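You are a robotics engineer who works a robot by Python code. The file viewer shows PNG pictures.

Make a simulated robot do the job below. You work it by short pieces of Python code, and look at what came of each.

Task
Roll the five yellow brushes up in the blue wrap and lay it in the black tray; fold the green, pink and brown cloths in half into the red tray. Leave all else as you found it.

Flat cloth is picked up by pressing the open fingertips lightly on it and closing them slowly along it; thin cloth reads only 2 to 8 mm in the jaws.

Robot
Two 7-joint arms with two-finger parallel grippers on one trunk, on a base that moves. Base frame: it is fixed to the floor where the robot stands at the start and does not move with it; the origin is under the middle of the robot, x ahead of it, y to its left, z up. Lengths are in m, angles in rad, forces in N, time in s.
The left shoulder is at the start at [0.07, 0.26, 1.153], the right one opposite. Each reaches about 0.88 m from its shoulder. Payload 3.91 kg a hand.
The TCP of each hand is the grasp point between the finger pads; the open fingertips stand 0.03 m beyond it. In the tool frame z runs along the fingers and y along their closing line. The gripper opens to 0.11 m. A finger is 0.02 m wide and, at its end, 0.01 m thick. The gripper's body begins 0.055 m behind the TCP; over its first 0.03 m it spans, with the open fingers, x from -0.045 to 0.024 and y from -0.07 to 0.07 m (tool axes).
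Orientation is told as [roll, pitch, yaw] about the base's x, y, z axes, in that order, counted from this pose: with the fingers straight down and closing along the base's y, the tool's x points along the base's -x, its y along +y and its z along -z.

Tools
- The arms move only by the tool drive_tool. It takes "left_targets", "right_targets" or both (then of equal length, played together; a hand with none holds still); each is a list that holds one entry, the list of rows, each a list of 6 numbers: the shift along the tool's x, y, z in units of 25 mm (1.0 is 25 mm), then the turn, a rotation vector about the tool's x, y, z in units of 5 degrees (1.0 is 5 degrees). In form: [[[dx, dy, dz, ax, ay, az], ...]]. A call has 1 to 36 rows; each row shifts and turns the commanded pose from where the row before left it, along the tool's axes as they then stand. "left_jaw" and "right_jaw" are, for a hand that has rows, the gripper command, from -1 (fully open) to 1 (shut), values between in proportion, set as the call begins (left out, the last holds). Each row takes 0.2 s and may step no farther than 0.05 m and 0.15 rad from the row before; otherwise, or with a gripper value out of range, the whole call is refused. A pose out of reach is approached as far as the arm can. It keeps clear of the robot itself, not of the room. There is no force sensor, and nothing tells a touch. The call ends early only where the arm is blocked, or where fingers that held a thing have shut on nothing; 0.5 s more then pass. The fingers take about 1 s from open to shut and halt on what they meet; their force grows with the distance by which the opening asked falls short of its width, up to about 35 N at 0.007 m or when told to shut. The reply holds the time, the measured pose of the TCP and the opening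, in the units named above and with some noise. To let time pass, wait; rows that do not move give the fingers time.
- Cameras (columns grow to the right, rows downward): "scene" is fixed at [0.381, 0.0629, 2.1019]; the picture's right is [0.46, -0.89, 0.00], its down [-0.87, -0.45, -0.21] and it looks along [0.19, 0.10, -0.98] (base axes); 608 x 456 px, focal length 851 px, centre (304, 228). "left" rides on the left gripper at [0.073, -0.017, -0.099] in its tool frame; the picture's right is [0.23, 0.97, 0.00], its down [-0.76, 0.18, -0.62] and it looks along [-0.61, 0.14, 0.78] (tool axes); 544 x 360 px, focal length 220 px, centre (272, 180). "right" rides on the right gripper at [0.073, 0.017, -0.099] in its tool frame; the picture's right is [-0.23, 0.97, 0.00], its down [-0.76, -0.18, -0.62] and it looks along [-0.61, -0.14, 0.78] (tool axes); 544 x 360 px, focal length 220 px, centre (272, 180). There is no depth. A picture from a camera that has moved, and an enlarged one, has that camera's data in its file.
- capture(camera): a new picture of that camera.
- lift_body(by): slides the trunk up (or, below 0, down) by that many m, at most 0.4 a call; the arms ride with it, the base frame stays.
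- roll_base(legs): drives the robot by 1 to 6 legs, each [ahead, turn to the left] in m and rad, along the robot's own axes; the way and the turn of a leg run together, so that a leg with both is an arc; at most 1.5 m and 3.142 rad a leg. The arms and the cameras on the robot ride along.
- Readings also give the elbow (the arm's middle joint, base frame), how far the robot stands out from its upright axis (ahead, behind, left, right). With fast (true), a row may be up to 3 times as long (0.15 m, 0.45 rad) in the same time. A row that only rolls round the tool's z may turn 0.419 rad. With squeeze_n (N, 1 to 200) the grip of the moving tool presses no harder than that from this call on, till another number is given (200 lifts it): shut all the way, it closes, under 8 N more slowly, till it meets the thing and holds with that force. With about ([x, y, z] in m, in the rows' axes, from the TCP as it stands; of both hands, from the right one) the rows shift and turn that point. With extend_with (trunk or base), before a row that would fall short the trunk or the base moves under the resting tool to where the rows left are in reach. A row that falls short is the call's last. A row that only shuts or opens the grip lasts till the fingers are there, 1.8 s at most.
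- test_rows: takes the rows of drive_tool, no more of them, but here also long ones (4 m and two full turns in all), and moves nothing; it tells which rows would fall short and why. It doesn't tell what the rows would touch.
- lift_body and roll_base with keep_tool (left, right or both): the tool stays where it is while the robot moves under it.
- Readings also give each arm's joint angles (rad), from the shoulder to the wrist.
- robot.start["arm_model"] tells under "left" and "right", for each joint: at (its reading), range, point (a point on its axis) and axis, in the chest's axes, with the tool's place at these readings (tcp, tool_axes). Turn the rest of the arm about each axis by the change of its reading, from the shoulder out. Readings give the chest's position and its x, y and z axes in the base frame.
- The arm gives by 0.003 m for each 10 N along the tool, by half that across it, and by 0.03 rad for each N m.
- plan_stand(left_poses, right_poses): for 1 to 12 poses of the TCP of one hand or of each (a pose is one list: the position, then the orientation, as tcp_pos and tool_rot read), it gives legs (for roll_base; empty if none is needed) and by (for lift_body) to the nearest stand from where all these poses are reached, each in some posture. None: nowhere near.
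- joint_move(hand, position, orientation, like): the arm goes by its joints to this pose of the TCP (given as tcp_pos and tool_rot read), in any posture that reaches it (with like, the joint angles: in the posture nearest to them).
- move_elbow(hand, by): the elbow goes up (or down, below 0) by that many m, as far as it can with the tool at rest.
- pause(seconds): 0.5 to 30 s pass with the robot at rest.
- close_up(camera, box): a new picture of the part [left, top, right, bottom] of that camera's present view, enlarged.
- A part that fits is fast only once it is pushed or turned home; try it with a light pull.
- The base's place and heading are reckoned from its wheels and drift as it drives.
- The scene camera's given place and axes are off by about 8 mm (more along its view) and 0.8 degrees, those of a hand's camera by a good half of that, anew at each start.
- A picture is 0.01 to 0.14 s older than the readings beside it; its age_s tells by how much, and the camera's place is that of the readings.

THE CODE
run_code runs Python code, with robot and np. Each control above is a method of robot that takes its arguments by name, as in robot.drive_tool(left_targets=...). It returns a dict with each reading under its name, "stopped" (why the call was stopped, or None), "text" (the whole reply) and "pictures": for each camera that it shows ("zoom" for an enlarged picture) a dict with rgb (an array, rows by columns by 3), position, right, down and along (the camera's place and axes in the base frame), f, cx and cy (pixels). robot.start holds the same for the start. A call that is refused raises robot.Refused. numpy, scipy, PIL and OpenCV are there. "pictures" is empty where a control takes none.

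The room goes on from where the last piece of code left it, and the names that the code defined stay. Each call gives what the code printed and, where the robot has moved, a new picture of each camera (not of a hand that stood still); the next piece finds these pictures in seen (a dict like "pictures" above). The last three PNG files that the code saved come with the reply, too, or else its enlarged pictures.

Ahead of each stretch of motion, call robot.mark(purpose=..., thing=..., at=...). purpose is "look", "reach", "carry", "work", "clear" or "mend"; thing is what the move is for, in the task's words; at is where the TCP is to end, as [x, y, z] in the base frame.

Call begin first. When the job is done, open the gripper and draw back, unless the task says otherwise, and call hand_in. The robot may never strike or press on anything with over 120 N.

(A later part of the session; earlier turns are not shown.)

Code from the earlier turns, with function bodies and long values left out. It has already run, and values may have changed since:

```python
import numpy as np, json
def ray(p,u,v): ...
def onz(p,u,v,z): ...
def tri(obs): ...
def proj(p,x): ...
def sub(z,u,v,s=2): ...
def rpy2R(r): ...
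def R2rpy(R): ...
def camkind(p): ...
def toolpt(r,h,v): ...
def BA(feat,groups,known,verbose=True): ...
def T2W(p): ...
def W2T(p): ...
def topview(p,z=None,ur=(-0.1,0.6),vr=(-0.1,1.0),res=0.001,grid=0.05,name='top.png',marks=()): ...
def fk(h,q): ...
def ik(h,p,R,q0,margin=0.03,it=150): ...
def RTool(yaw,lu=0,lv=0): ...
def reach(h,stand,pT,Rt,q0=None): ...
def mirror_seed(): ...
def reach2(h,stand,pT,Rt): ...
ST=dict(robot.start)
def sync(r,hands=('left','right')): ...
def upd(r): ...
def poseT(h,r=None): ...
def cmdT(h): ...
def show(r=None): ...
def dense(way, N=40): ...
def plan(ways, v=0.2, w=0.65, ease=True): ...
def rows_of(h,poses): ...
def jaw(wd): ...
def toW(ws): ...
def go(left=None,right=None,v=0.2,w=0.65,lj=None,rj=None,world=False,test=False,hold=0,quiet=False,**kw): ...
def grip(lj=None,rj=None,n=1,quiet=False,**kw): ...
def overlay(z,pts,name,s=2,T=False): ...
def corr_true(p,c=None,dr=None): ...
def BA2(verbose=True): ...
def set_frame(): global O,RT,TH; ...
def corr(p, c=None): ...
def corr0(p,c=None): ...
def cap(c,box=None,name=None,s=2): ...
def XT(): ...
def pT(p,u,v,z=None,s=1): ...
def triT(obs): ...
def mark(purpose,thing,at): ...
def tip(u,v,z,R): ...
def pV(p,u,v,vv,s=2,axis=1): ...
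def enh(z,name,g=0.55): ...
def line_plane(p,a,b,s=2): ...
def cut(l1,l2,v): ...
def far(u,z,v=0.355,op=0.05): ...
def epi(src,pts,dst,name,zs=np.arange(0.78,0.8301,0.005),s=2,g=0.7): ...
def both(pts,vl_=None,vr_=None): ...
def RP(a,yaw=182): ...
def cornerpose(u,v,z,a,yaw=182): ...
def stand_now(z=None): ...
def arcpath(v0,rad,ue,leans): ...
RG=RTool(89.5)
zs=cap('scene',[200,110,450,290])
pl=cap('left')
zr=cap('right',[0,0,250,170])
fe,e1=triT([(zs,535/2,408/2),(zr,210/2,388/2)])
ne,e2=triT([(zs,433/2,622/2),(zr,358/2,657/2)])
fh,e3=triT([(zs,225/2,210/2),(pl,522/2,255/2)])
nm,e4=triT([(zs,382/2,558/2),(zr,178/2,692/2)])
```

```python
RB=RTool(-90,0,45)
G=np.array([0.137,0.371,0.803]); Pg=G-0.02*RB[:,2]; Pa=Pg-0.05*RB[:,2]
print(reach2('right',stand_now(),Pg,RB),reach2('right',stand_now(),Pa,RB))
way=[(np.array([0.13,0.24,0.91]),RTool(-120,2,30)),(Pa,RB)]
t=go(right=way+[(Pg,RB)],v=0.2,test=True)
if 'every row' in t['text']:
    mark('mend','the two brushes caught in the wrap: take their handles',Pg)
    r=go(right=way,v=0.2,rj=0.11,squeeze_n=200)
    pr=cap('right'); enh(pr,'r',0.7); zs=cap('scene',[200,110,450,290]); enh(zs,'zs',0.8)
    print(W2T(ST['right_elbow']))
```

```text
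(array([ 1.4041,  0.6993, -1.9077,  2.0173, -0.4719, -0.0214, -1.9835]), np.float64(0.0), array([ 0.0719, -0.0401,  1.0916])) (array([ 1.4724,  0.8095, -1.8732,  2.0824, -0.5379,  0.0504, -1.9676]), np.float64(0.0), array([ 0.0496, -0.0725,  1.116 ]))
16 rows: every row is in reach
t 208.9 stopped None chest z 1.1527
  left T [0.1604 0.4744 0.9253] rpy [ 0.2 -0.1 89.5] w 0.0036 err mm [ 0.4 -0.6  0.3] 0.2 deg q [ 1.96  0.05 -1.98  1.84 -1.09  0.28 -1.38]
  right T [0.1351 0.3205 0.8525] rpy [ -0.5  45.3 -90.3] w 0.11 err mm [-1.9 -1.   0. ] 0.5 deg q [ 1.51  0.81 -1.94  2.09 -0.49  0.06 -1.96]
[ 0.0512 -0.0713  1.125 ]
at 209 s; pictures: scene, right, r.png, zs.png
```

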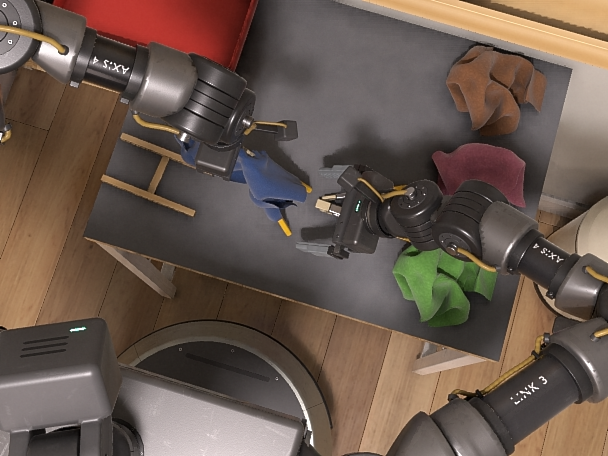

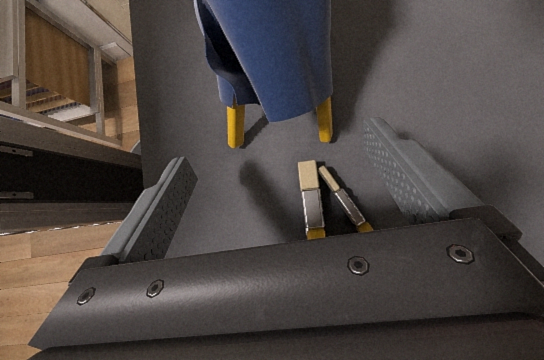

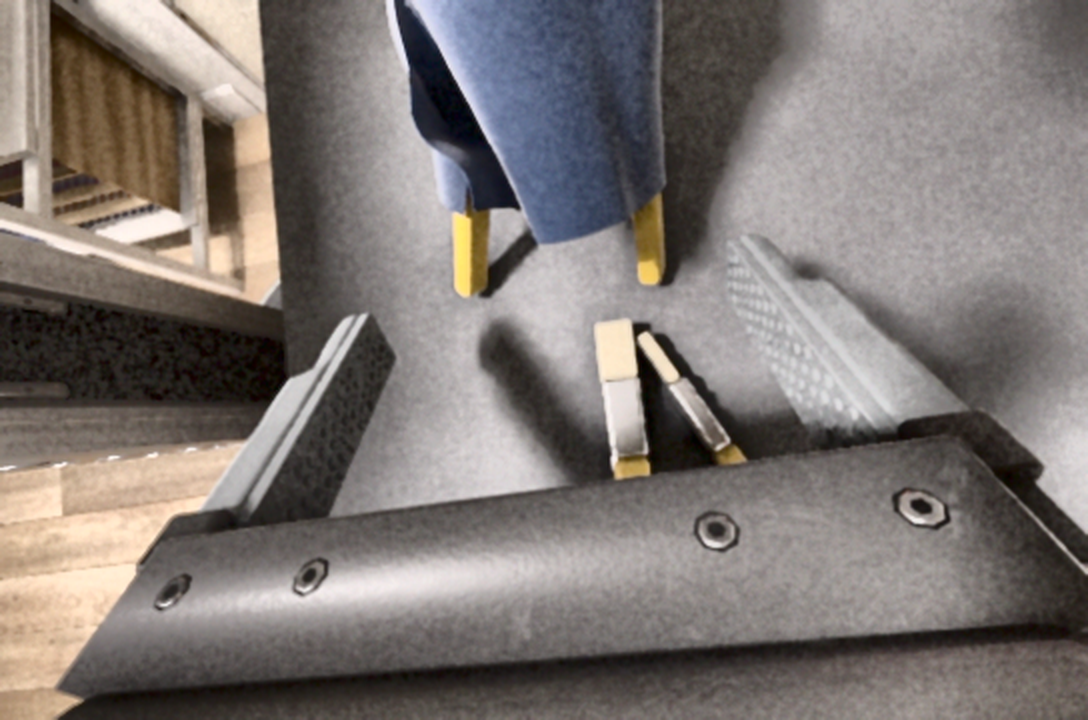

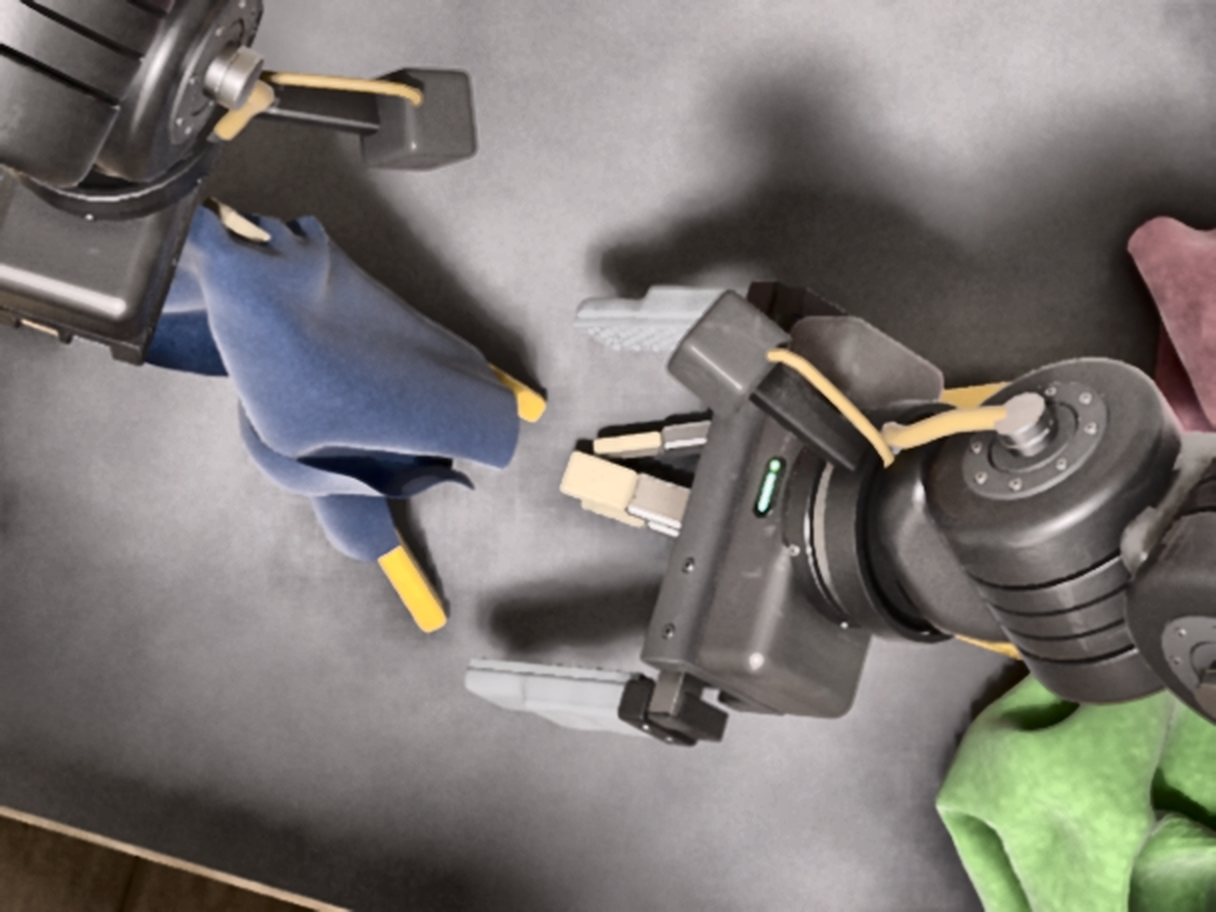

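```python
Pg2=Pg+np.array([0.001,0.004,0.0])
r=go(right=[(Pg2,RB)],v=0.08)
r=grip(rj=0,n=4,squeeze_n=10)
pr=cap('right'); enh(pr,'r',0.7); zs=cap('scene',[200,110,450,290]); enh(zs,'zs',0.8)
```

```text
t 210.3 stopped None chest z 1.1527
  left T [0.1604 0.4745 0.9252] rpy [ 0.2 -0.1 89.5] w 0.0036 err mm [ 0.4 -0.5  0.2] 0.2 deg q [ 1.96  0.05 -1.98  1.84 -1.09  0.28 -1.38]
  right T [0.136  0.36   0.8178] rpy [ -0.6  45.2 -90.6] w 0.11 err mm [-2.  -0.9  0.7] 0.5 deg q [ 1.42  0.69 -1.93  2.02 -0.45 -0.02 -1.97]
t 216.5 stopped None chest z 1.1542
  left T [0.1603 0.4746 0.9252] rpy [ 0.3 -0.1 89.5] w 0.0036 err mm [ 0.3 -0.4  0.2] 0.3 deg q [ 1.96  0.05 -1.98  1.84 -1.09  0.27 -1.38]
  right T [0.1364 0.3596 0.8171] rpy [ -0.6  45.2 -90.6] w 0.0222 err mm [-1.6 -1.3 -0. ] 0.5 deg q [ 1.43  0.69 -1.96  2.02 -0.43 -0.02 -1.97]
at 218 s; pictures: scene, right, r.png, zs.png
```

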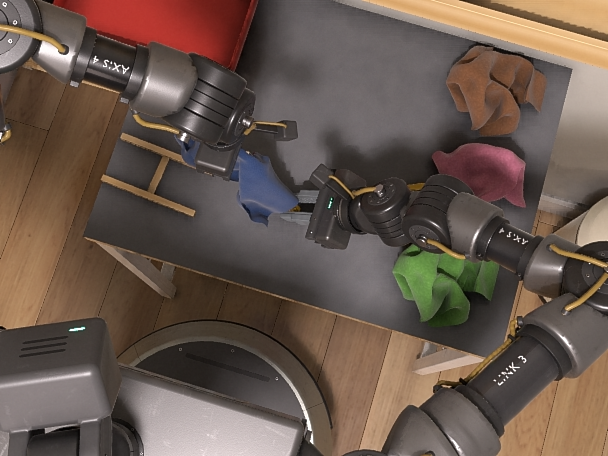

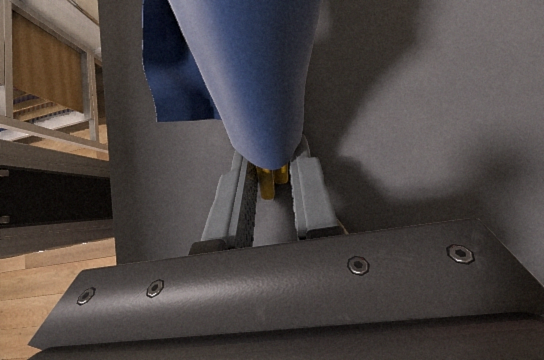

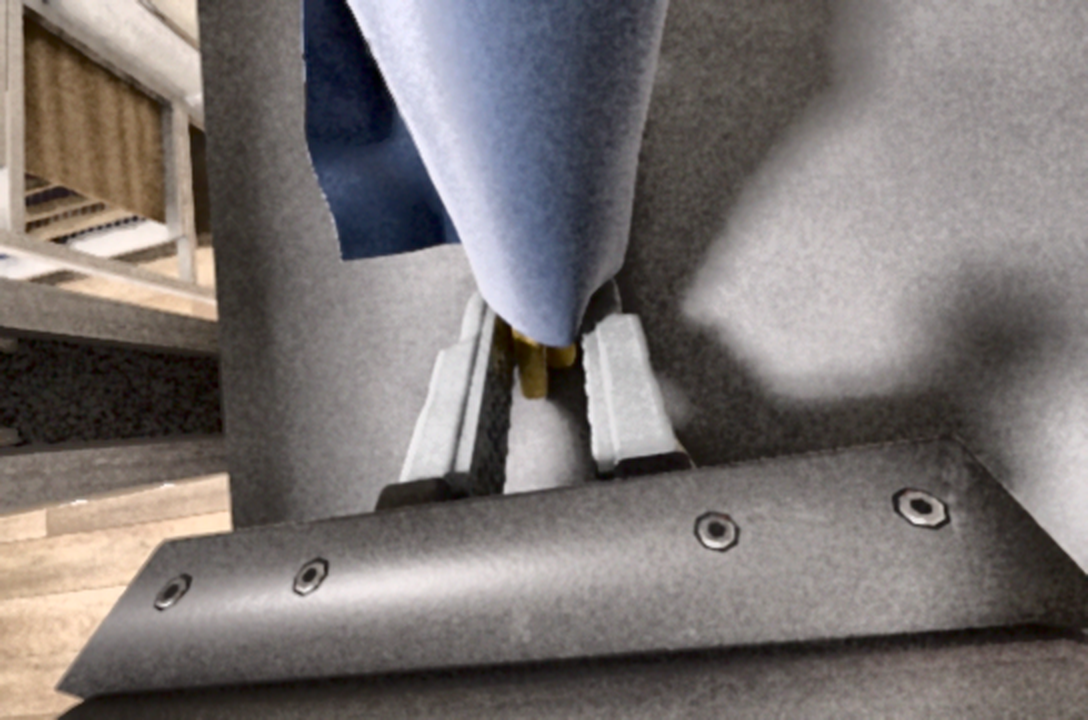

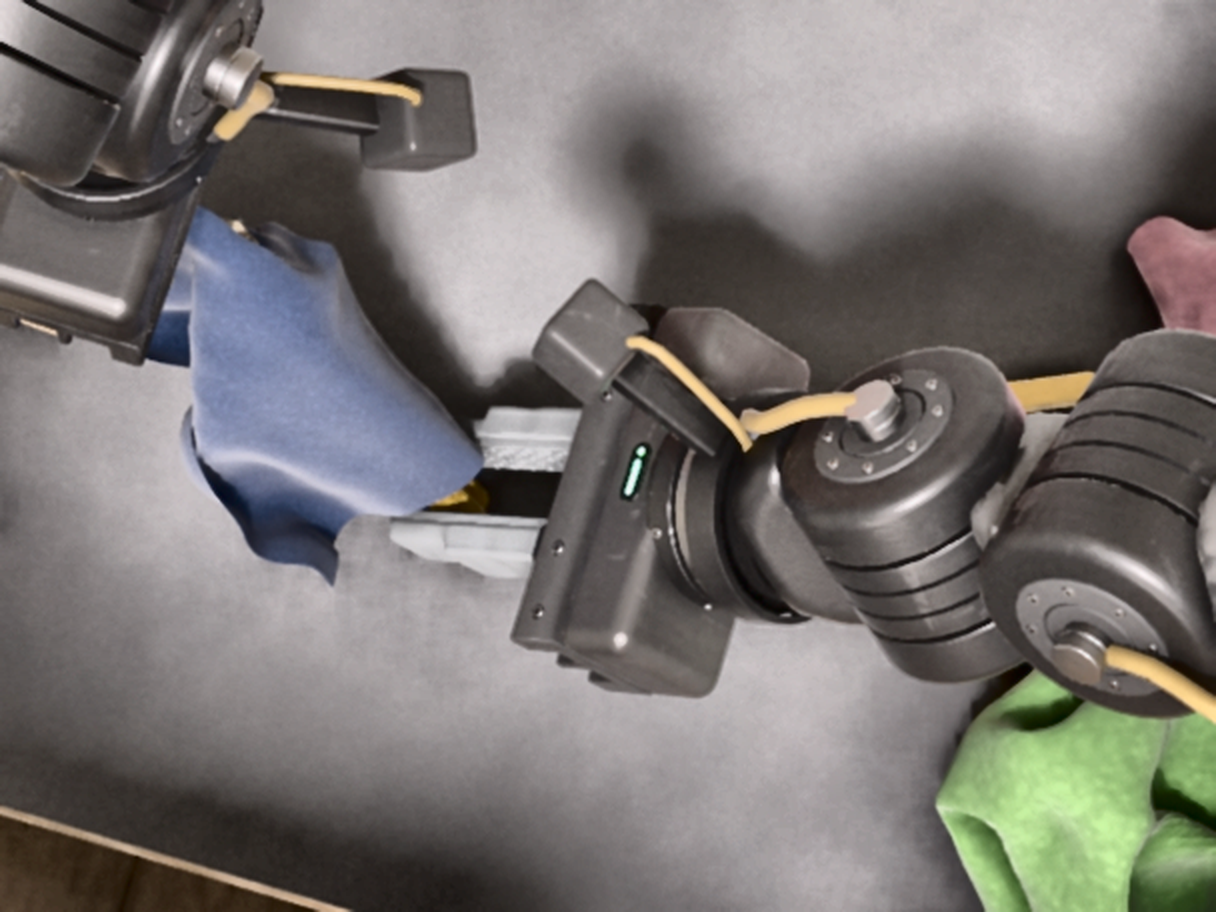

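```python
mark('mend','blue wrap: draw it off the two held brushes',[0.155,0.54,1.02])
r=go(left=[(np.array([0.157,0.504,0.965]),RG)],v=0.03)
pl=cap('left'); enh(pl,'l',0.7); pr=cap('right'); enh(pr,'r',0.7); zs=cap('scene',[160,90,410,270]); enh(zs,'zs',0.8)
```

```text
t 220.4 stopped None chest z 1.1542
  left T [0.1569 0.5039 0.9648] rpy [ 0.2 -0.1 89.5] w 0.0036 err mm [-0.1 -0.1 -0.2] 0.2 deg q [ 2.03  0.14 -1.95  1.92 -1.12  0.33 -1.39]
  right T [0.136  0.3603 0.8174] rpy [ -0.4  45.4 -90.2] w 0.0178 err mm [-2.  -0.6  0.3] 0.5 deg q [ 1.43  0.69 -1.95  2.02 -0.43 -0.02 -1.97]
at 222 s; pictures: scene, right, left, l.png, r.png, zs.png
```

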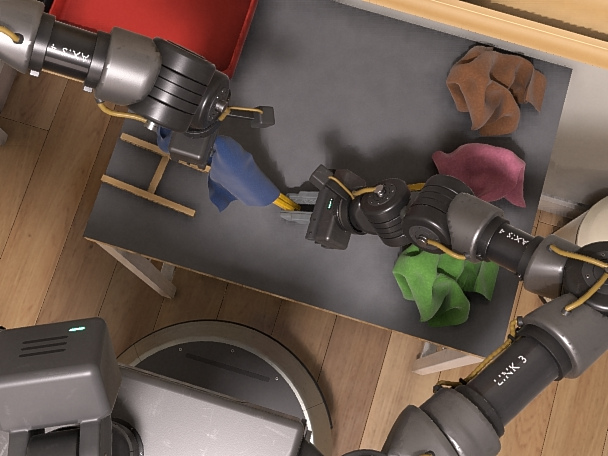

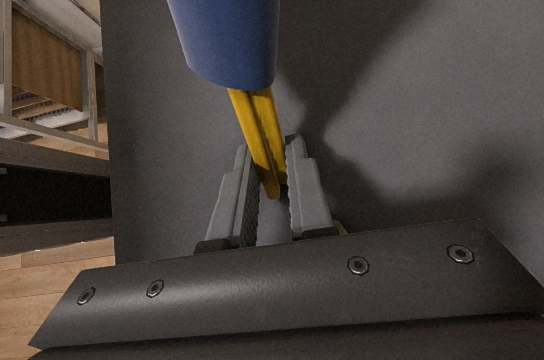

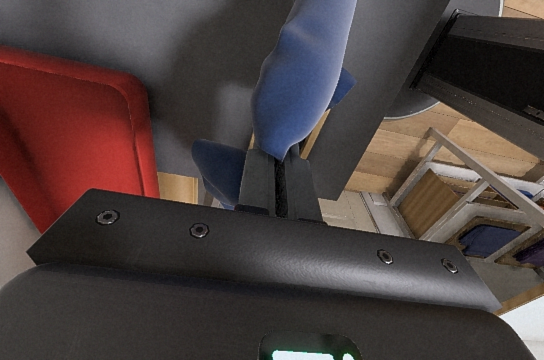

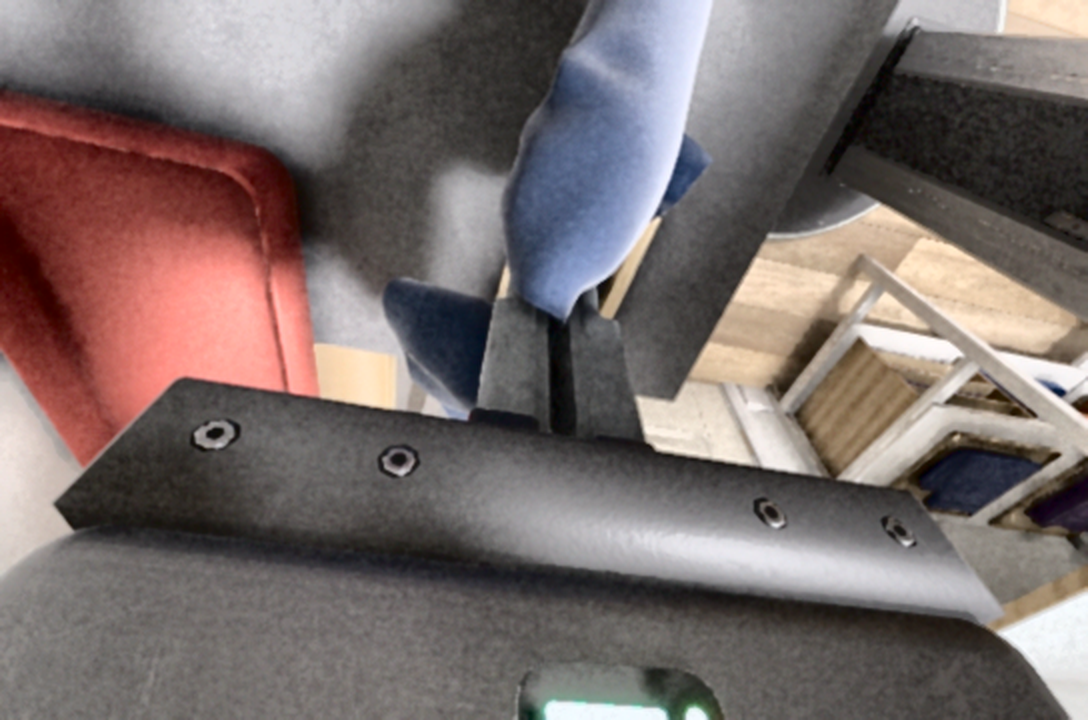

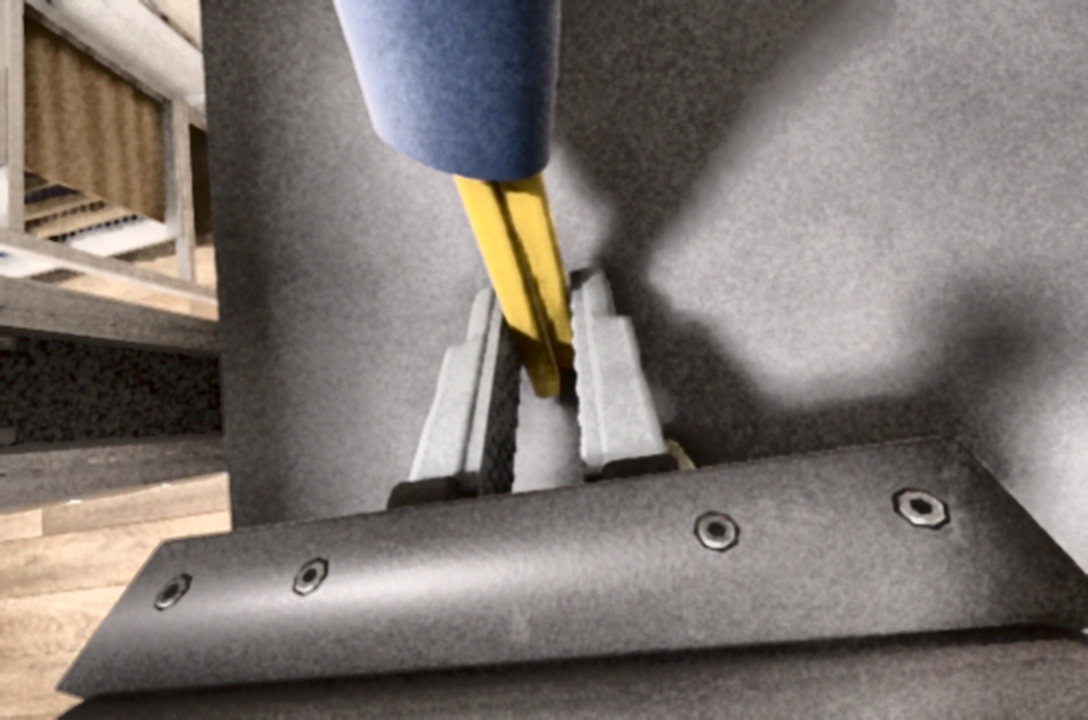

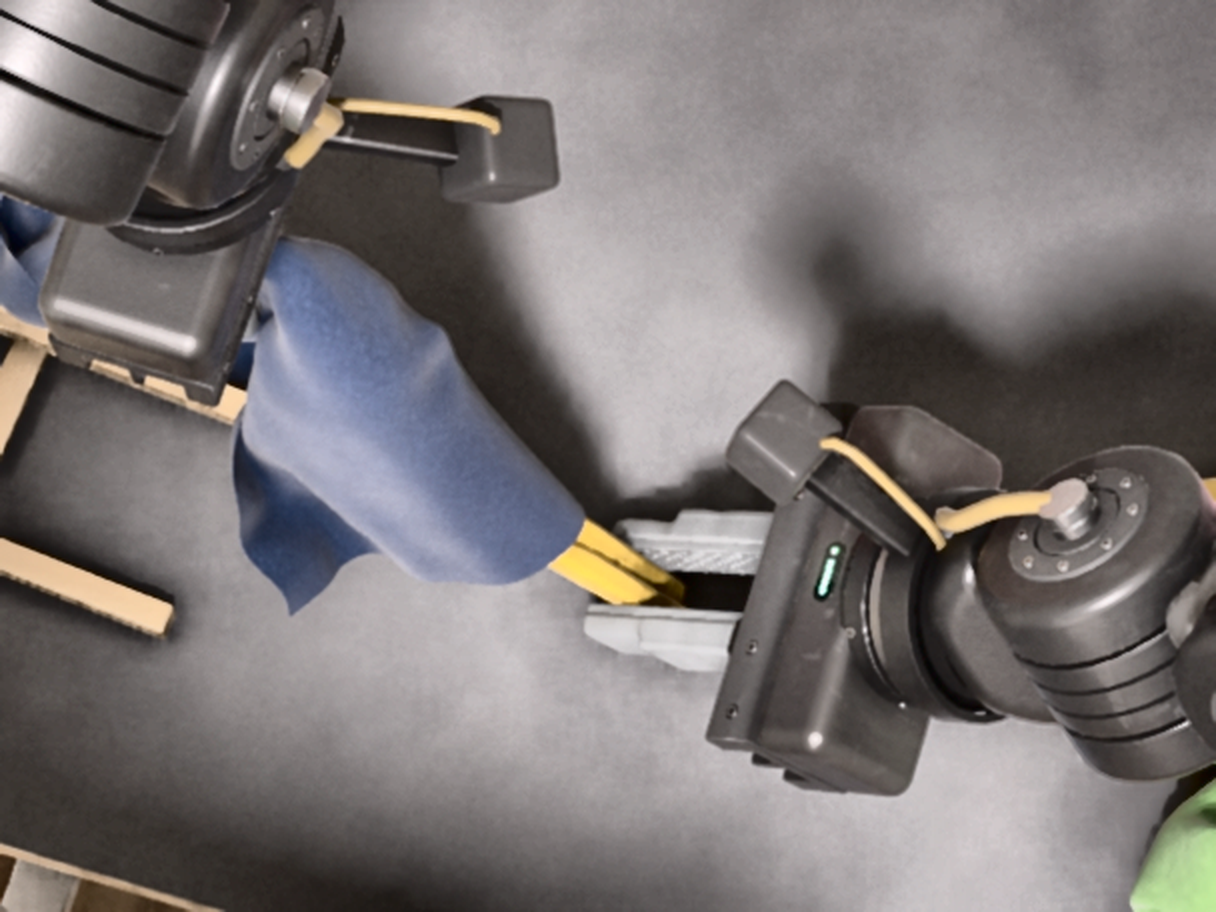

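```python
way=[(np.array([0.148,0.55,1.03]),RG),(np.array([0.13,0.585,1.06]),RG)]
t=go(left=way,v=0.08,test=True)
if 'every row' in t['text']:
    r=go(left=way,v=0.08)
    pl=cap('left'); enh(pl,'l',0.7); pr=cap('right'); enh(pr,'r',0.7); zs=cap('scene',[100,60,400,285]); enh(zs,'zs',0.8)
    print(W2T(ST['left_elbow']))
```

```text
10 rows: every row is in reach
t 226.8 stopped None chest z 1.1536
  left T [0.1302 0.5848 1.0598] rpy [ 0.2 -0.1 89.5] w 0.0036 err mm [ 0.2 -0.2 -0.2] 0.2 deg q [ 2.26  0.37 -1.9   2.1  -1.19  0.52 -1.44]
  right T [0.1359 0.3604 0.8174] rpy [ -0.4  45.3 -90.2] w 0.0178 err mm [-2.1 -0.5  0.3] 0.4 deg q [ 1.43  0.69 -1.95  2.02 -0.43 -0.02 -1.97]
[0.0556 0.8132 1.376 ]
at 229 s; pictures: scene, left, l.png, r.png, zs.png
```

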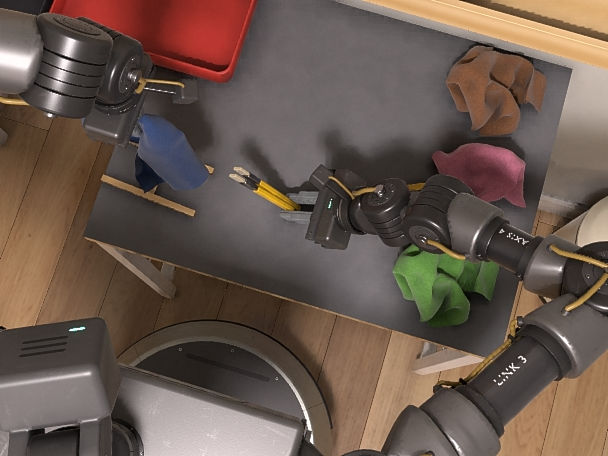

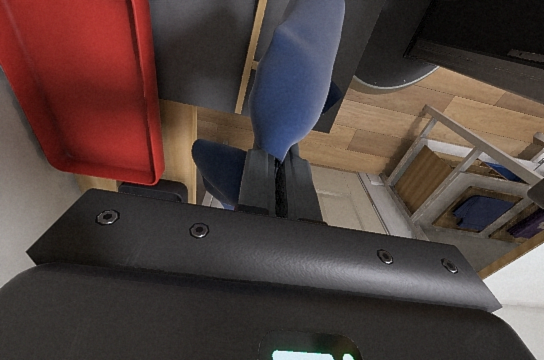

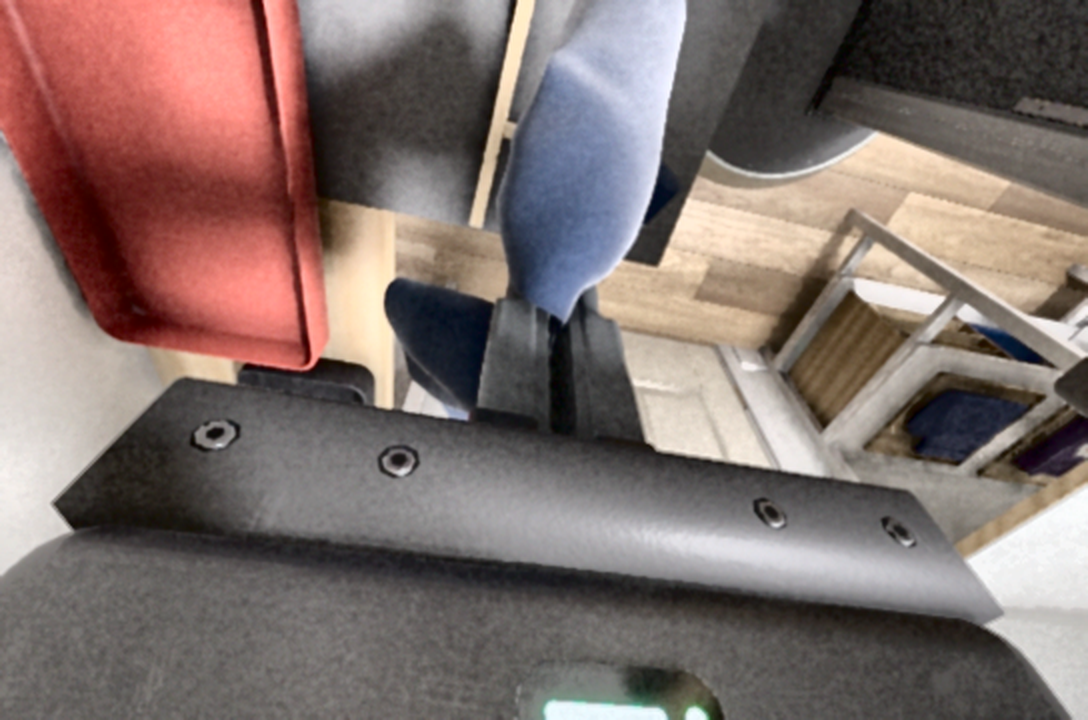

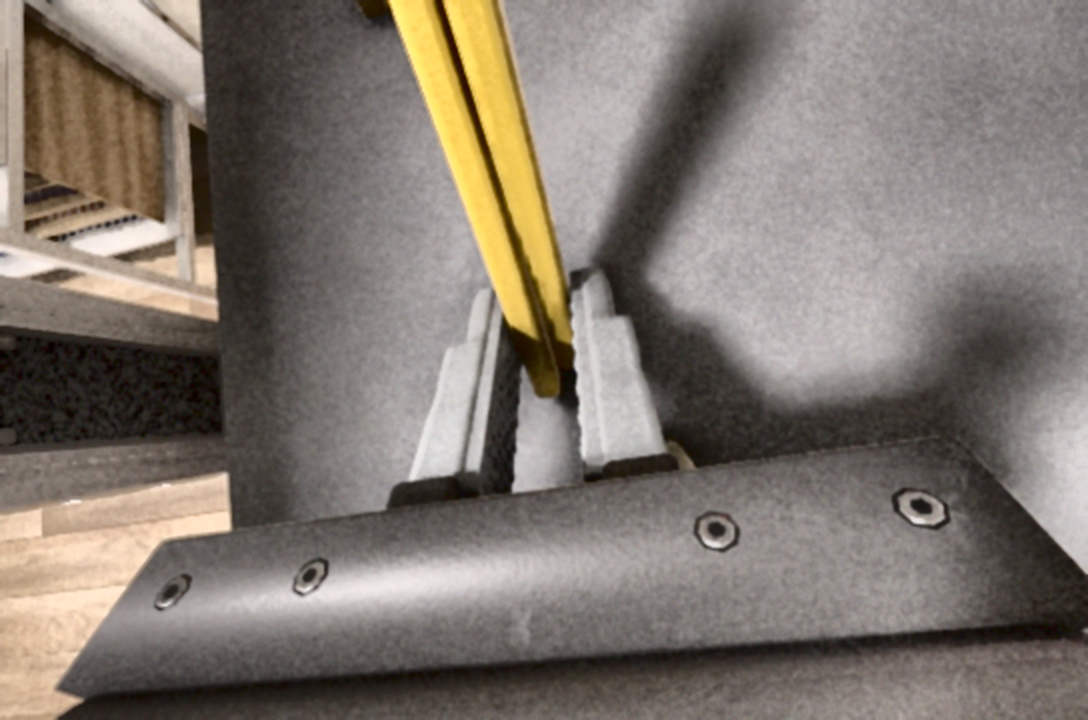

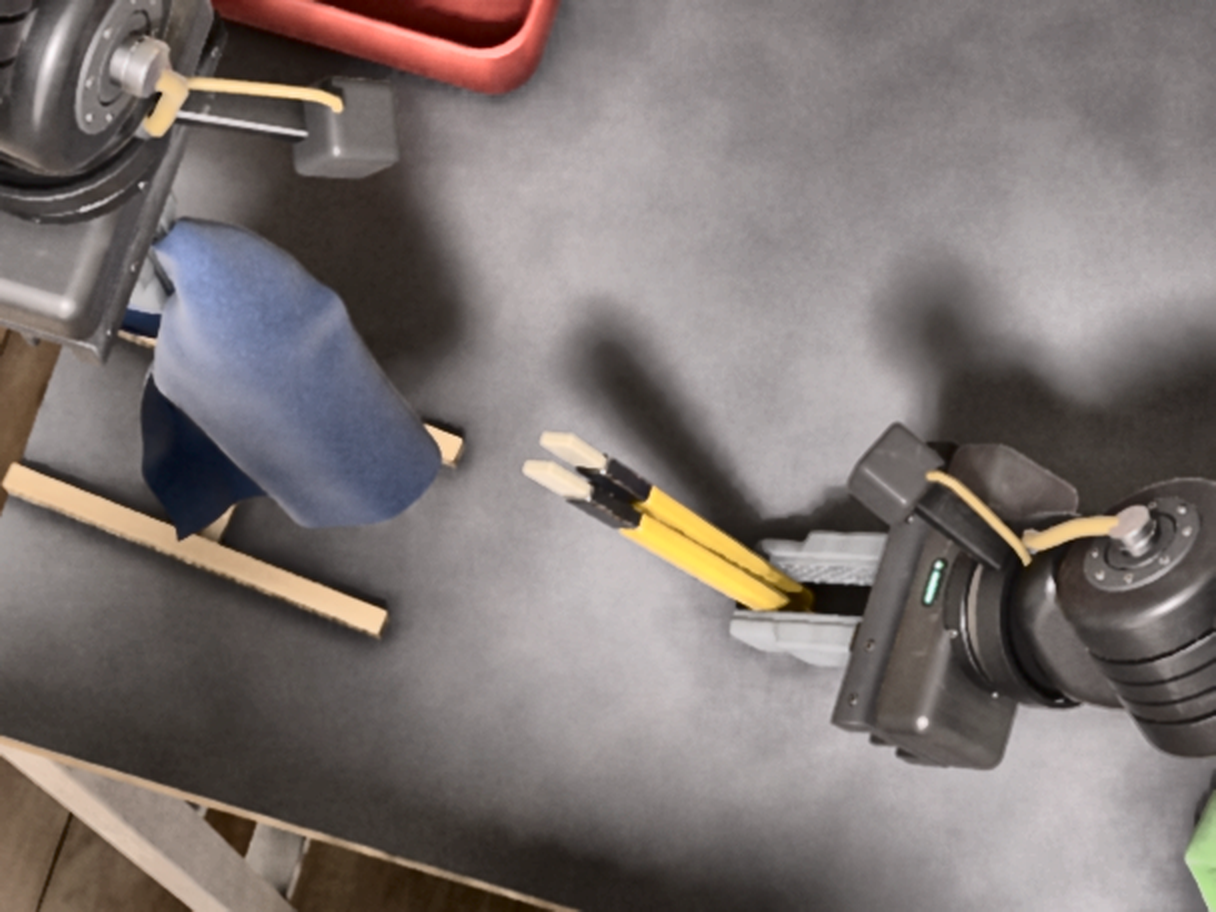

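```python
def onplane(p,x,y,ax,val,s=2):
    a=pT(p,x,y,0.8,s);b=pT(p,x,y,0.9,s);t=(val-a[ax])/(b[ax]-a[ax]);return a+t*(b-a)
Pn,Rn=poseT('right')[0],cmdT('right')[1]
print(Pn)
zr=cap('right',[180,0,330,220]); enh(zr,'zr',0.55)
z2=cap('scene',[220,155,320,230]); enh(z2,'z2',0.7)
for u in (0.129,0.132,0.135):
    print(u,onplane(zs,527,468,0,u).round(4),onplane(zs,545,440,0,u+0.009).round(4))
```

```text
[0.1359 0.3604 0.8174]
0.129 [0.129  0.4651 0.9126] [0.138  0.4604 0.9237]
0.132 [0.132  0.4671 0.8998] [0.141  0.4623 0.9114]
0.135 [0.135  0.4691 0.8869] [0.144  0.4641 0.8991]
at 232 s; pictures: zr.png, z2.png
```

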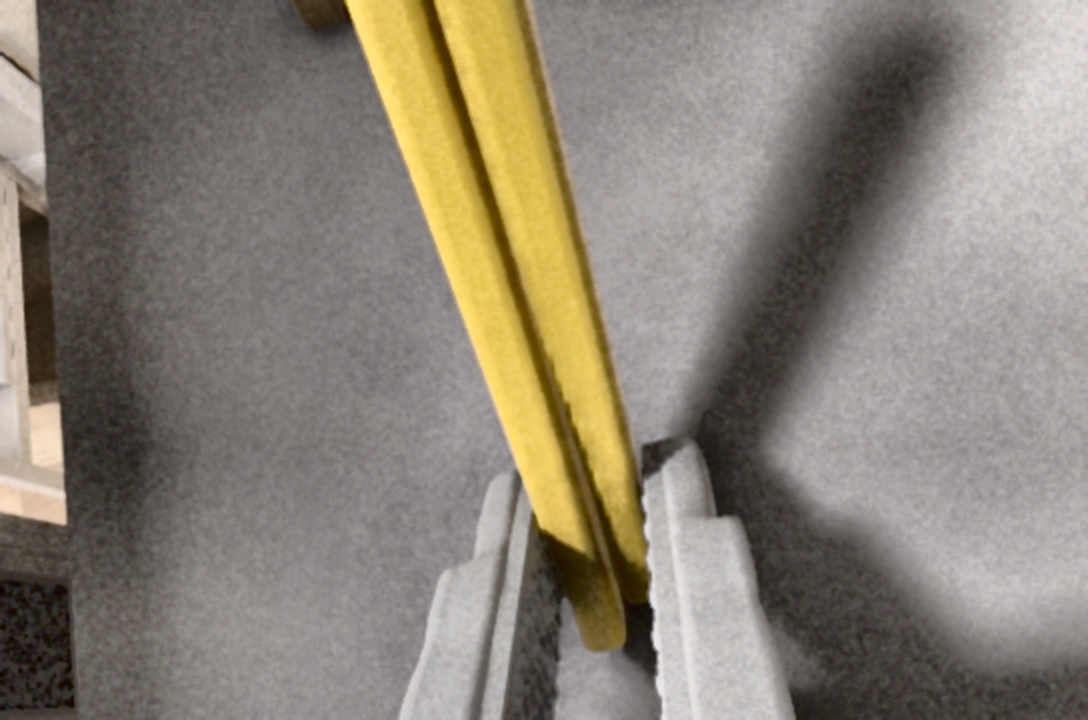

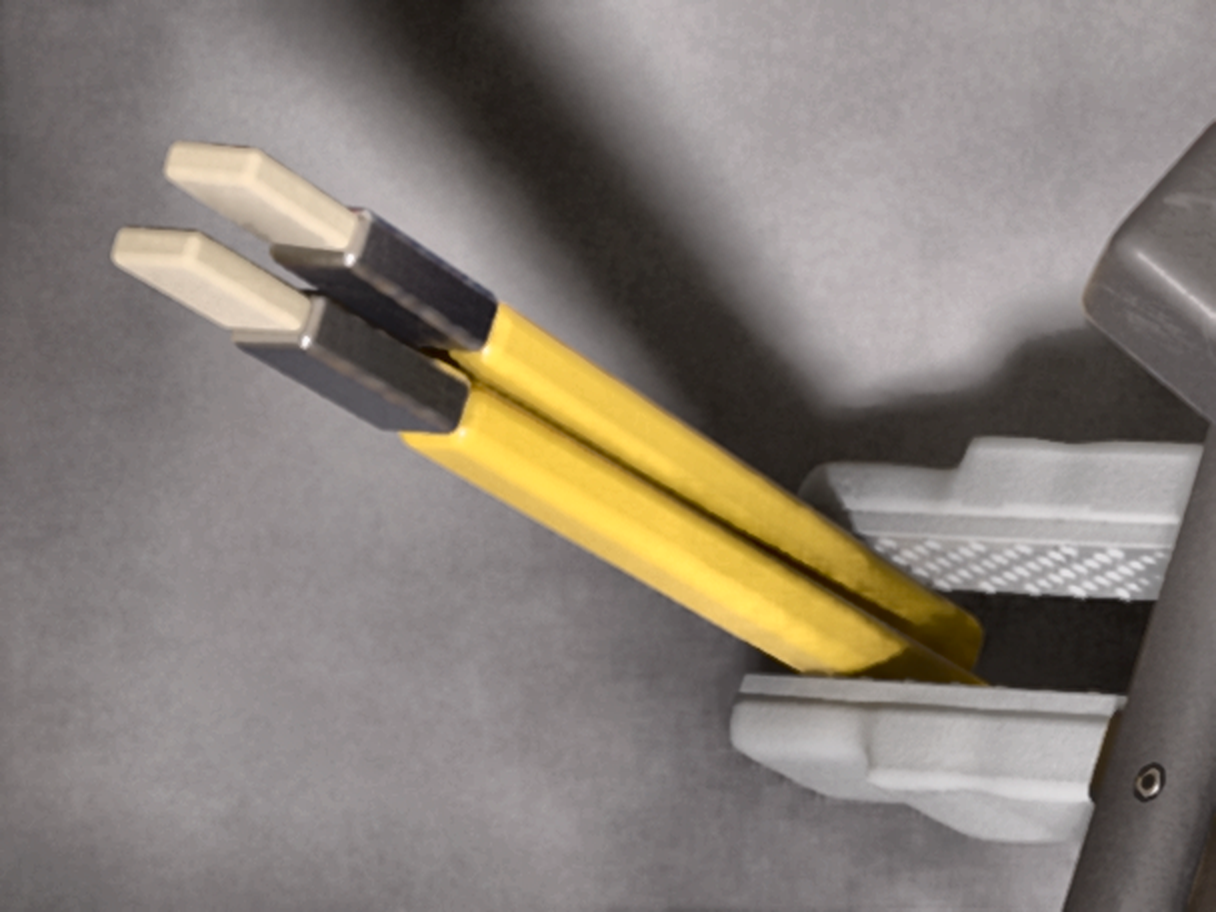

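```python
mark('mend','two brushes: lay them by the others',[0.09,0.25,0.812])
way=[(np.array([0.125,0.34,0.845]),RTool(-90,0,36)),(np.array([0.092,0.26,0.845]),RTool(-90,0,2)),(np.array([0.092,0.25,0.8125]),RTool(-90,0,-5))]
t=go(right=way,v=0.12,test=True)
if 'every row' in t['text']:
    r=go(right=way,v=[0.1,0.12,0.05])
    r=grip(rj=0.023,squeeze_n=200)
    pr=cap('right'); enh(pr,'r',0.7); zs=cap('scene',[200,110,450,290]); enh(zs,'zs',0.8)
```

```text
9 rows: every row is in reach
t 234.7 stopped None chest z 1.1539
  left T [0.1304 0.5848 1.0594] rpy [ 0.2 -0.1 89.5] w 0.0036 err mm [ 0.4 -0.2 -0.6] 0.2 deg q [ 2.26  0.37 -1.9   2.1  -1.19  0.52 -1.44]
  right T [0.0897 0.2491 0.8124] rpy [ -0.3  -4.9 -90.2] w 0.0178 err mm [-2.3 -0.9 -0.1] 0.4 deg q [ 1.74  0.35 -2.17  2.22 -1.12 -0.15 -1.36]
t 235.4 stopped None chest z 1.1539
  left T [0.1303 0.5848 1.0595] rpy [ 0.2 -0.1 89.5] w 0.0036 err mm [ 0.3 -0.2 -0.5] 0.2 deg q [ 2.26  0.37 -1.9   2.1  -1.19  0.52 -1.44]
  right T [0.0898 0.249  0.8124] rpy [ -0.3  -5.  -90.2] w 0.0228 err mm [-2.2 -1.  -0.1] 0.4 deg q [ 1.74  0.35 -2.17  2.22 -1.12 -0.15 -1.35]
at 235 s; pictures: scene, right, r.png, zs.png
```

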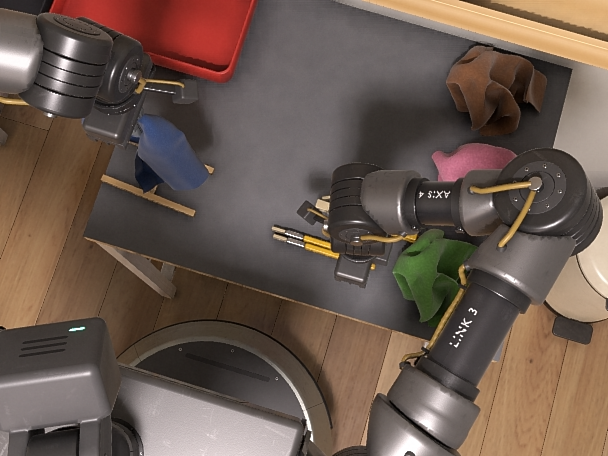

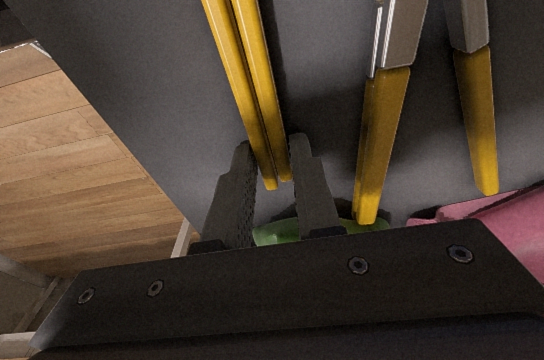

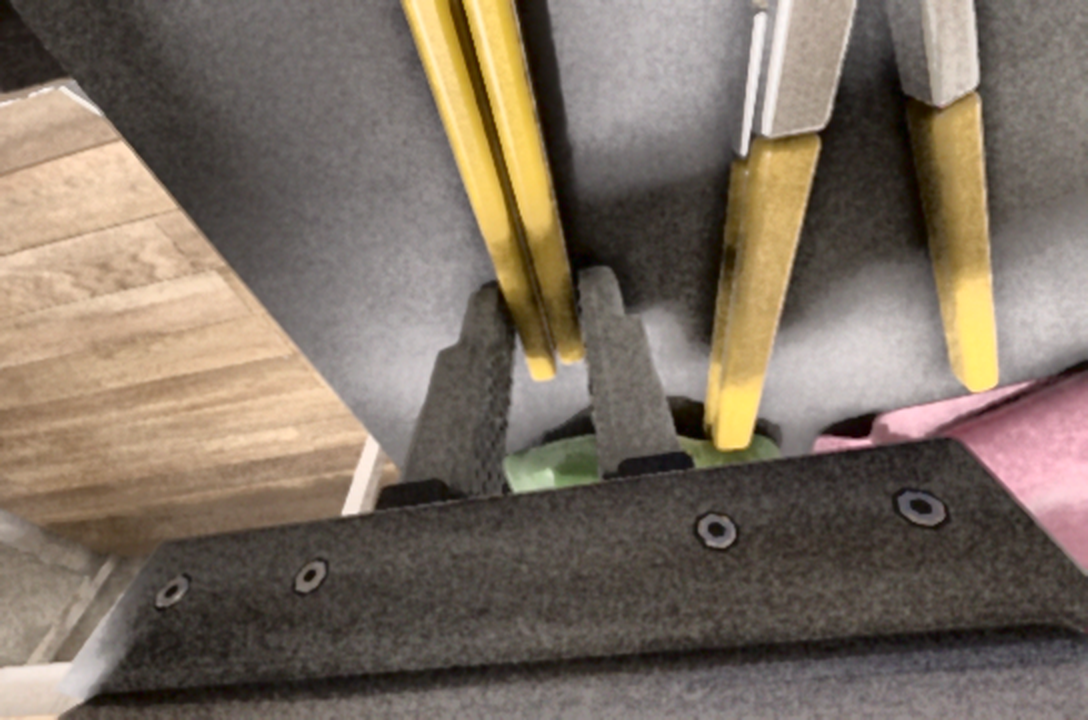

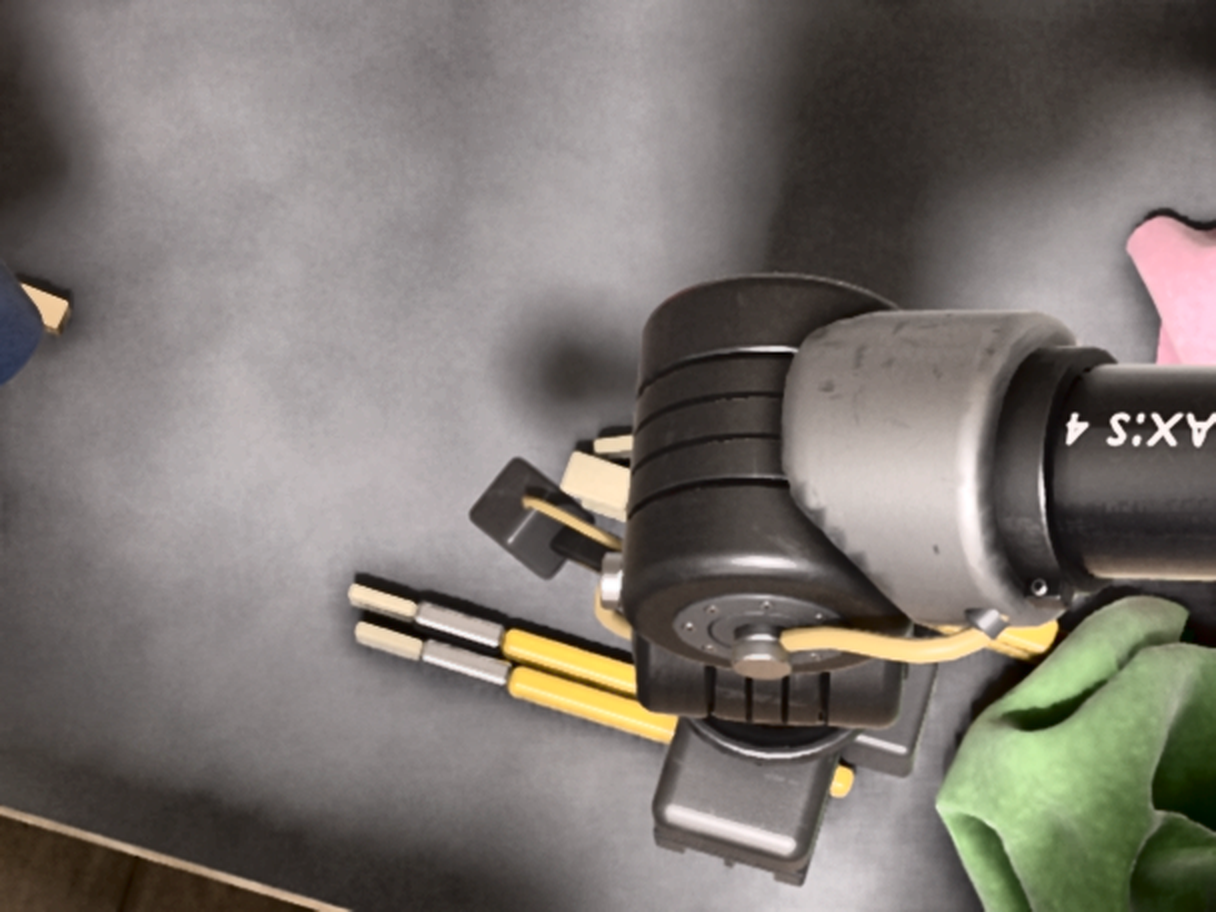

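```python
zs=cap('scene',[110,95,230,205]); enh(zs,'zs',0.6)
zl=cap('left',[230,0,400,170]); enh(zl,'zl',0.5)
epi(zs,[(0,0)],zl,'tmp',zs=np.array([0.9]))
import os; os.remove('tmp.png')
```

```text
at 235 s; pictures: zs.png, zl.png
```

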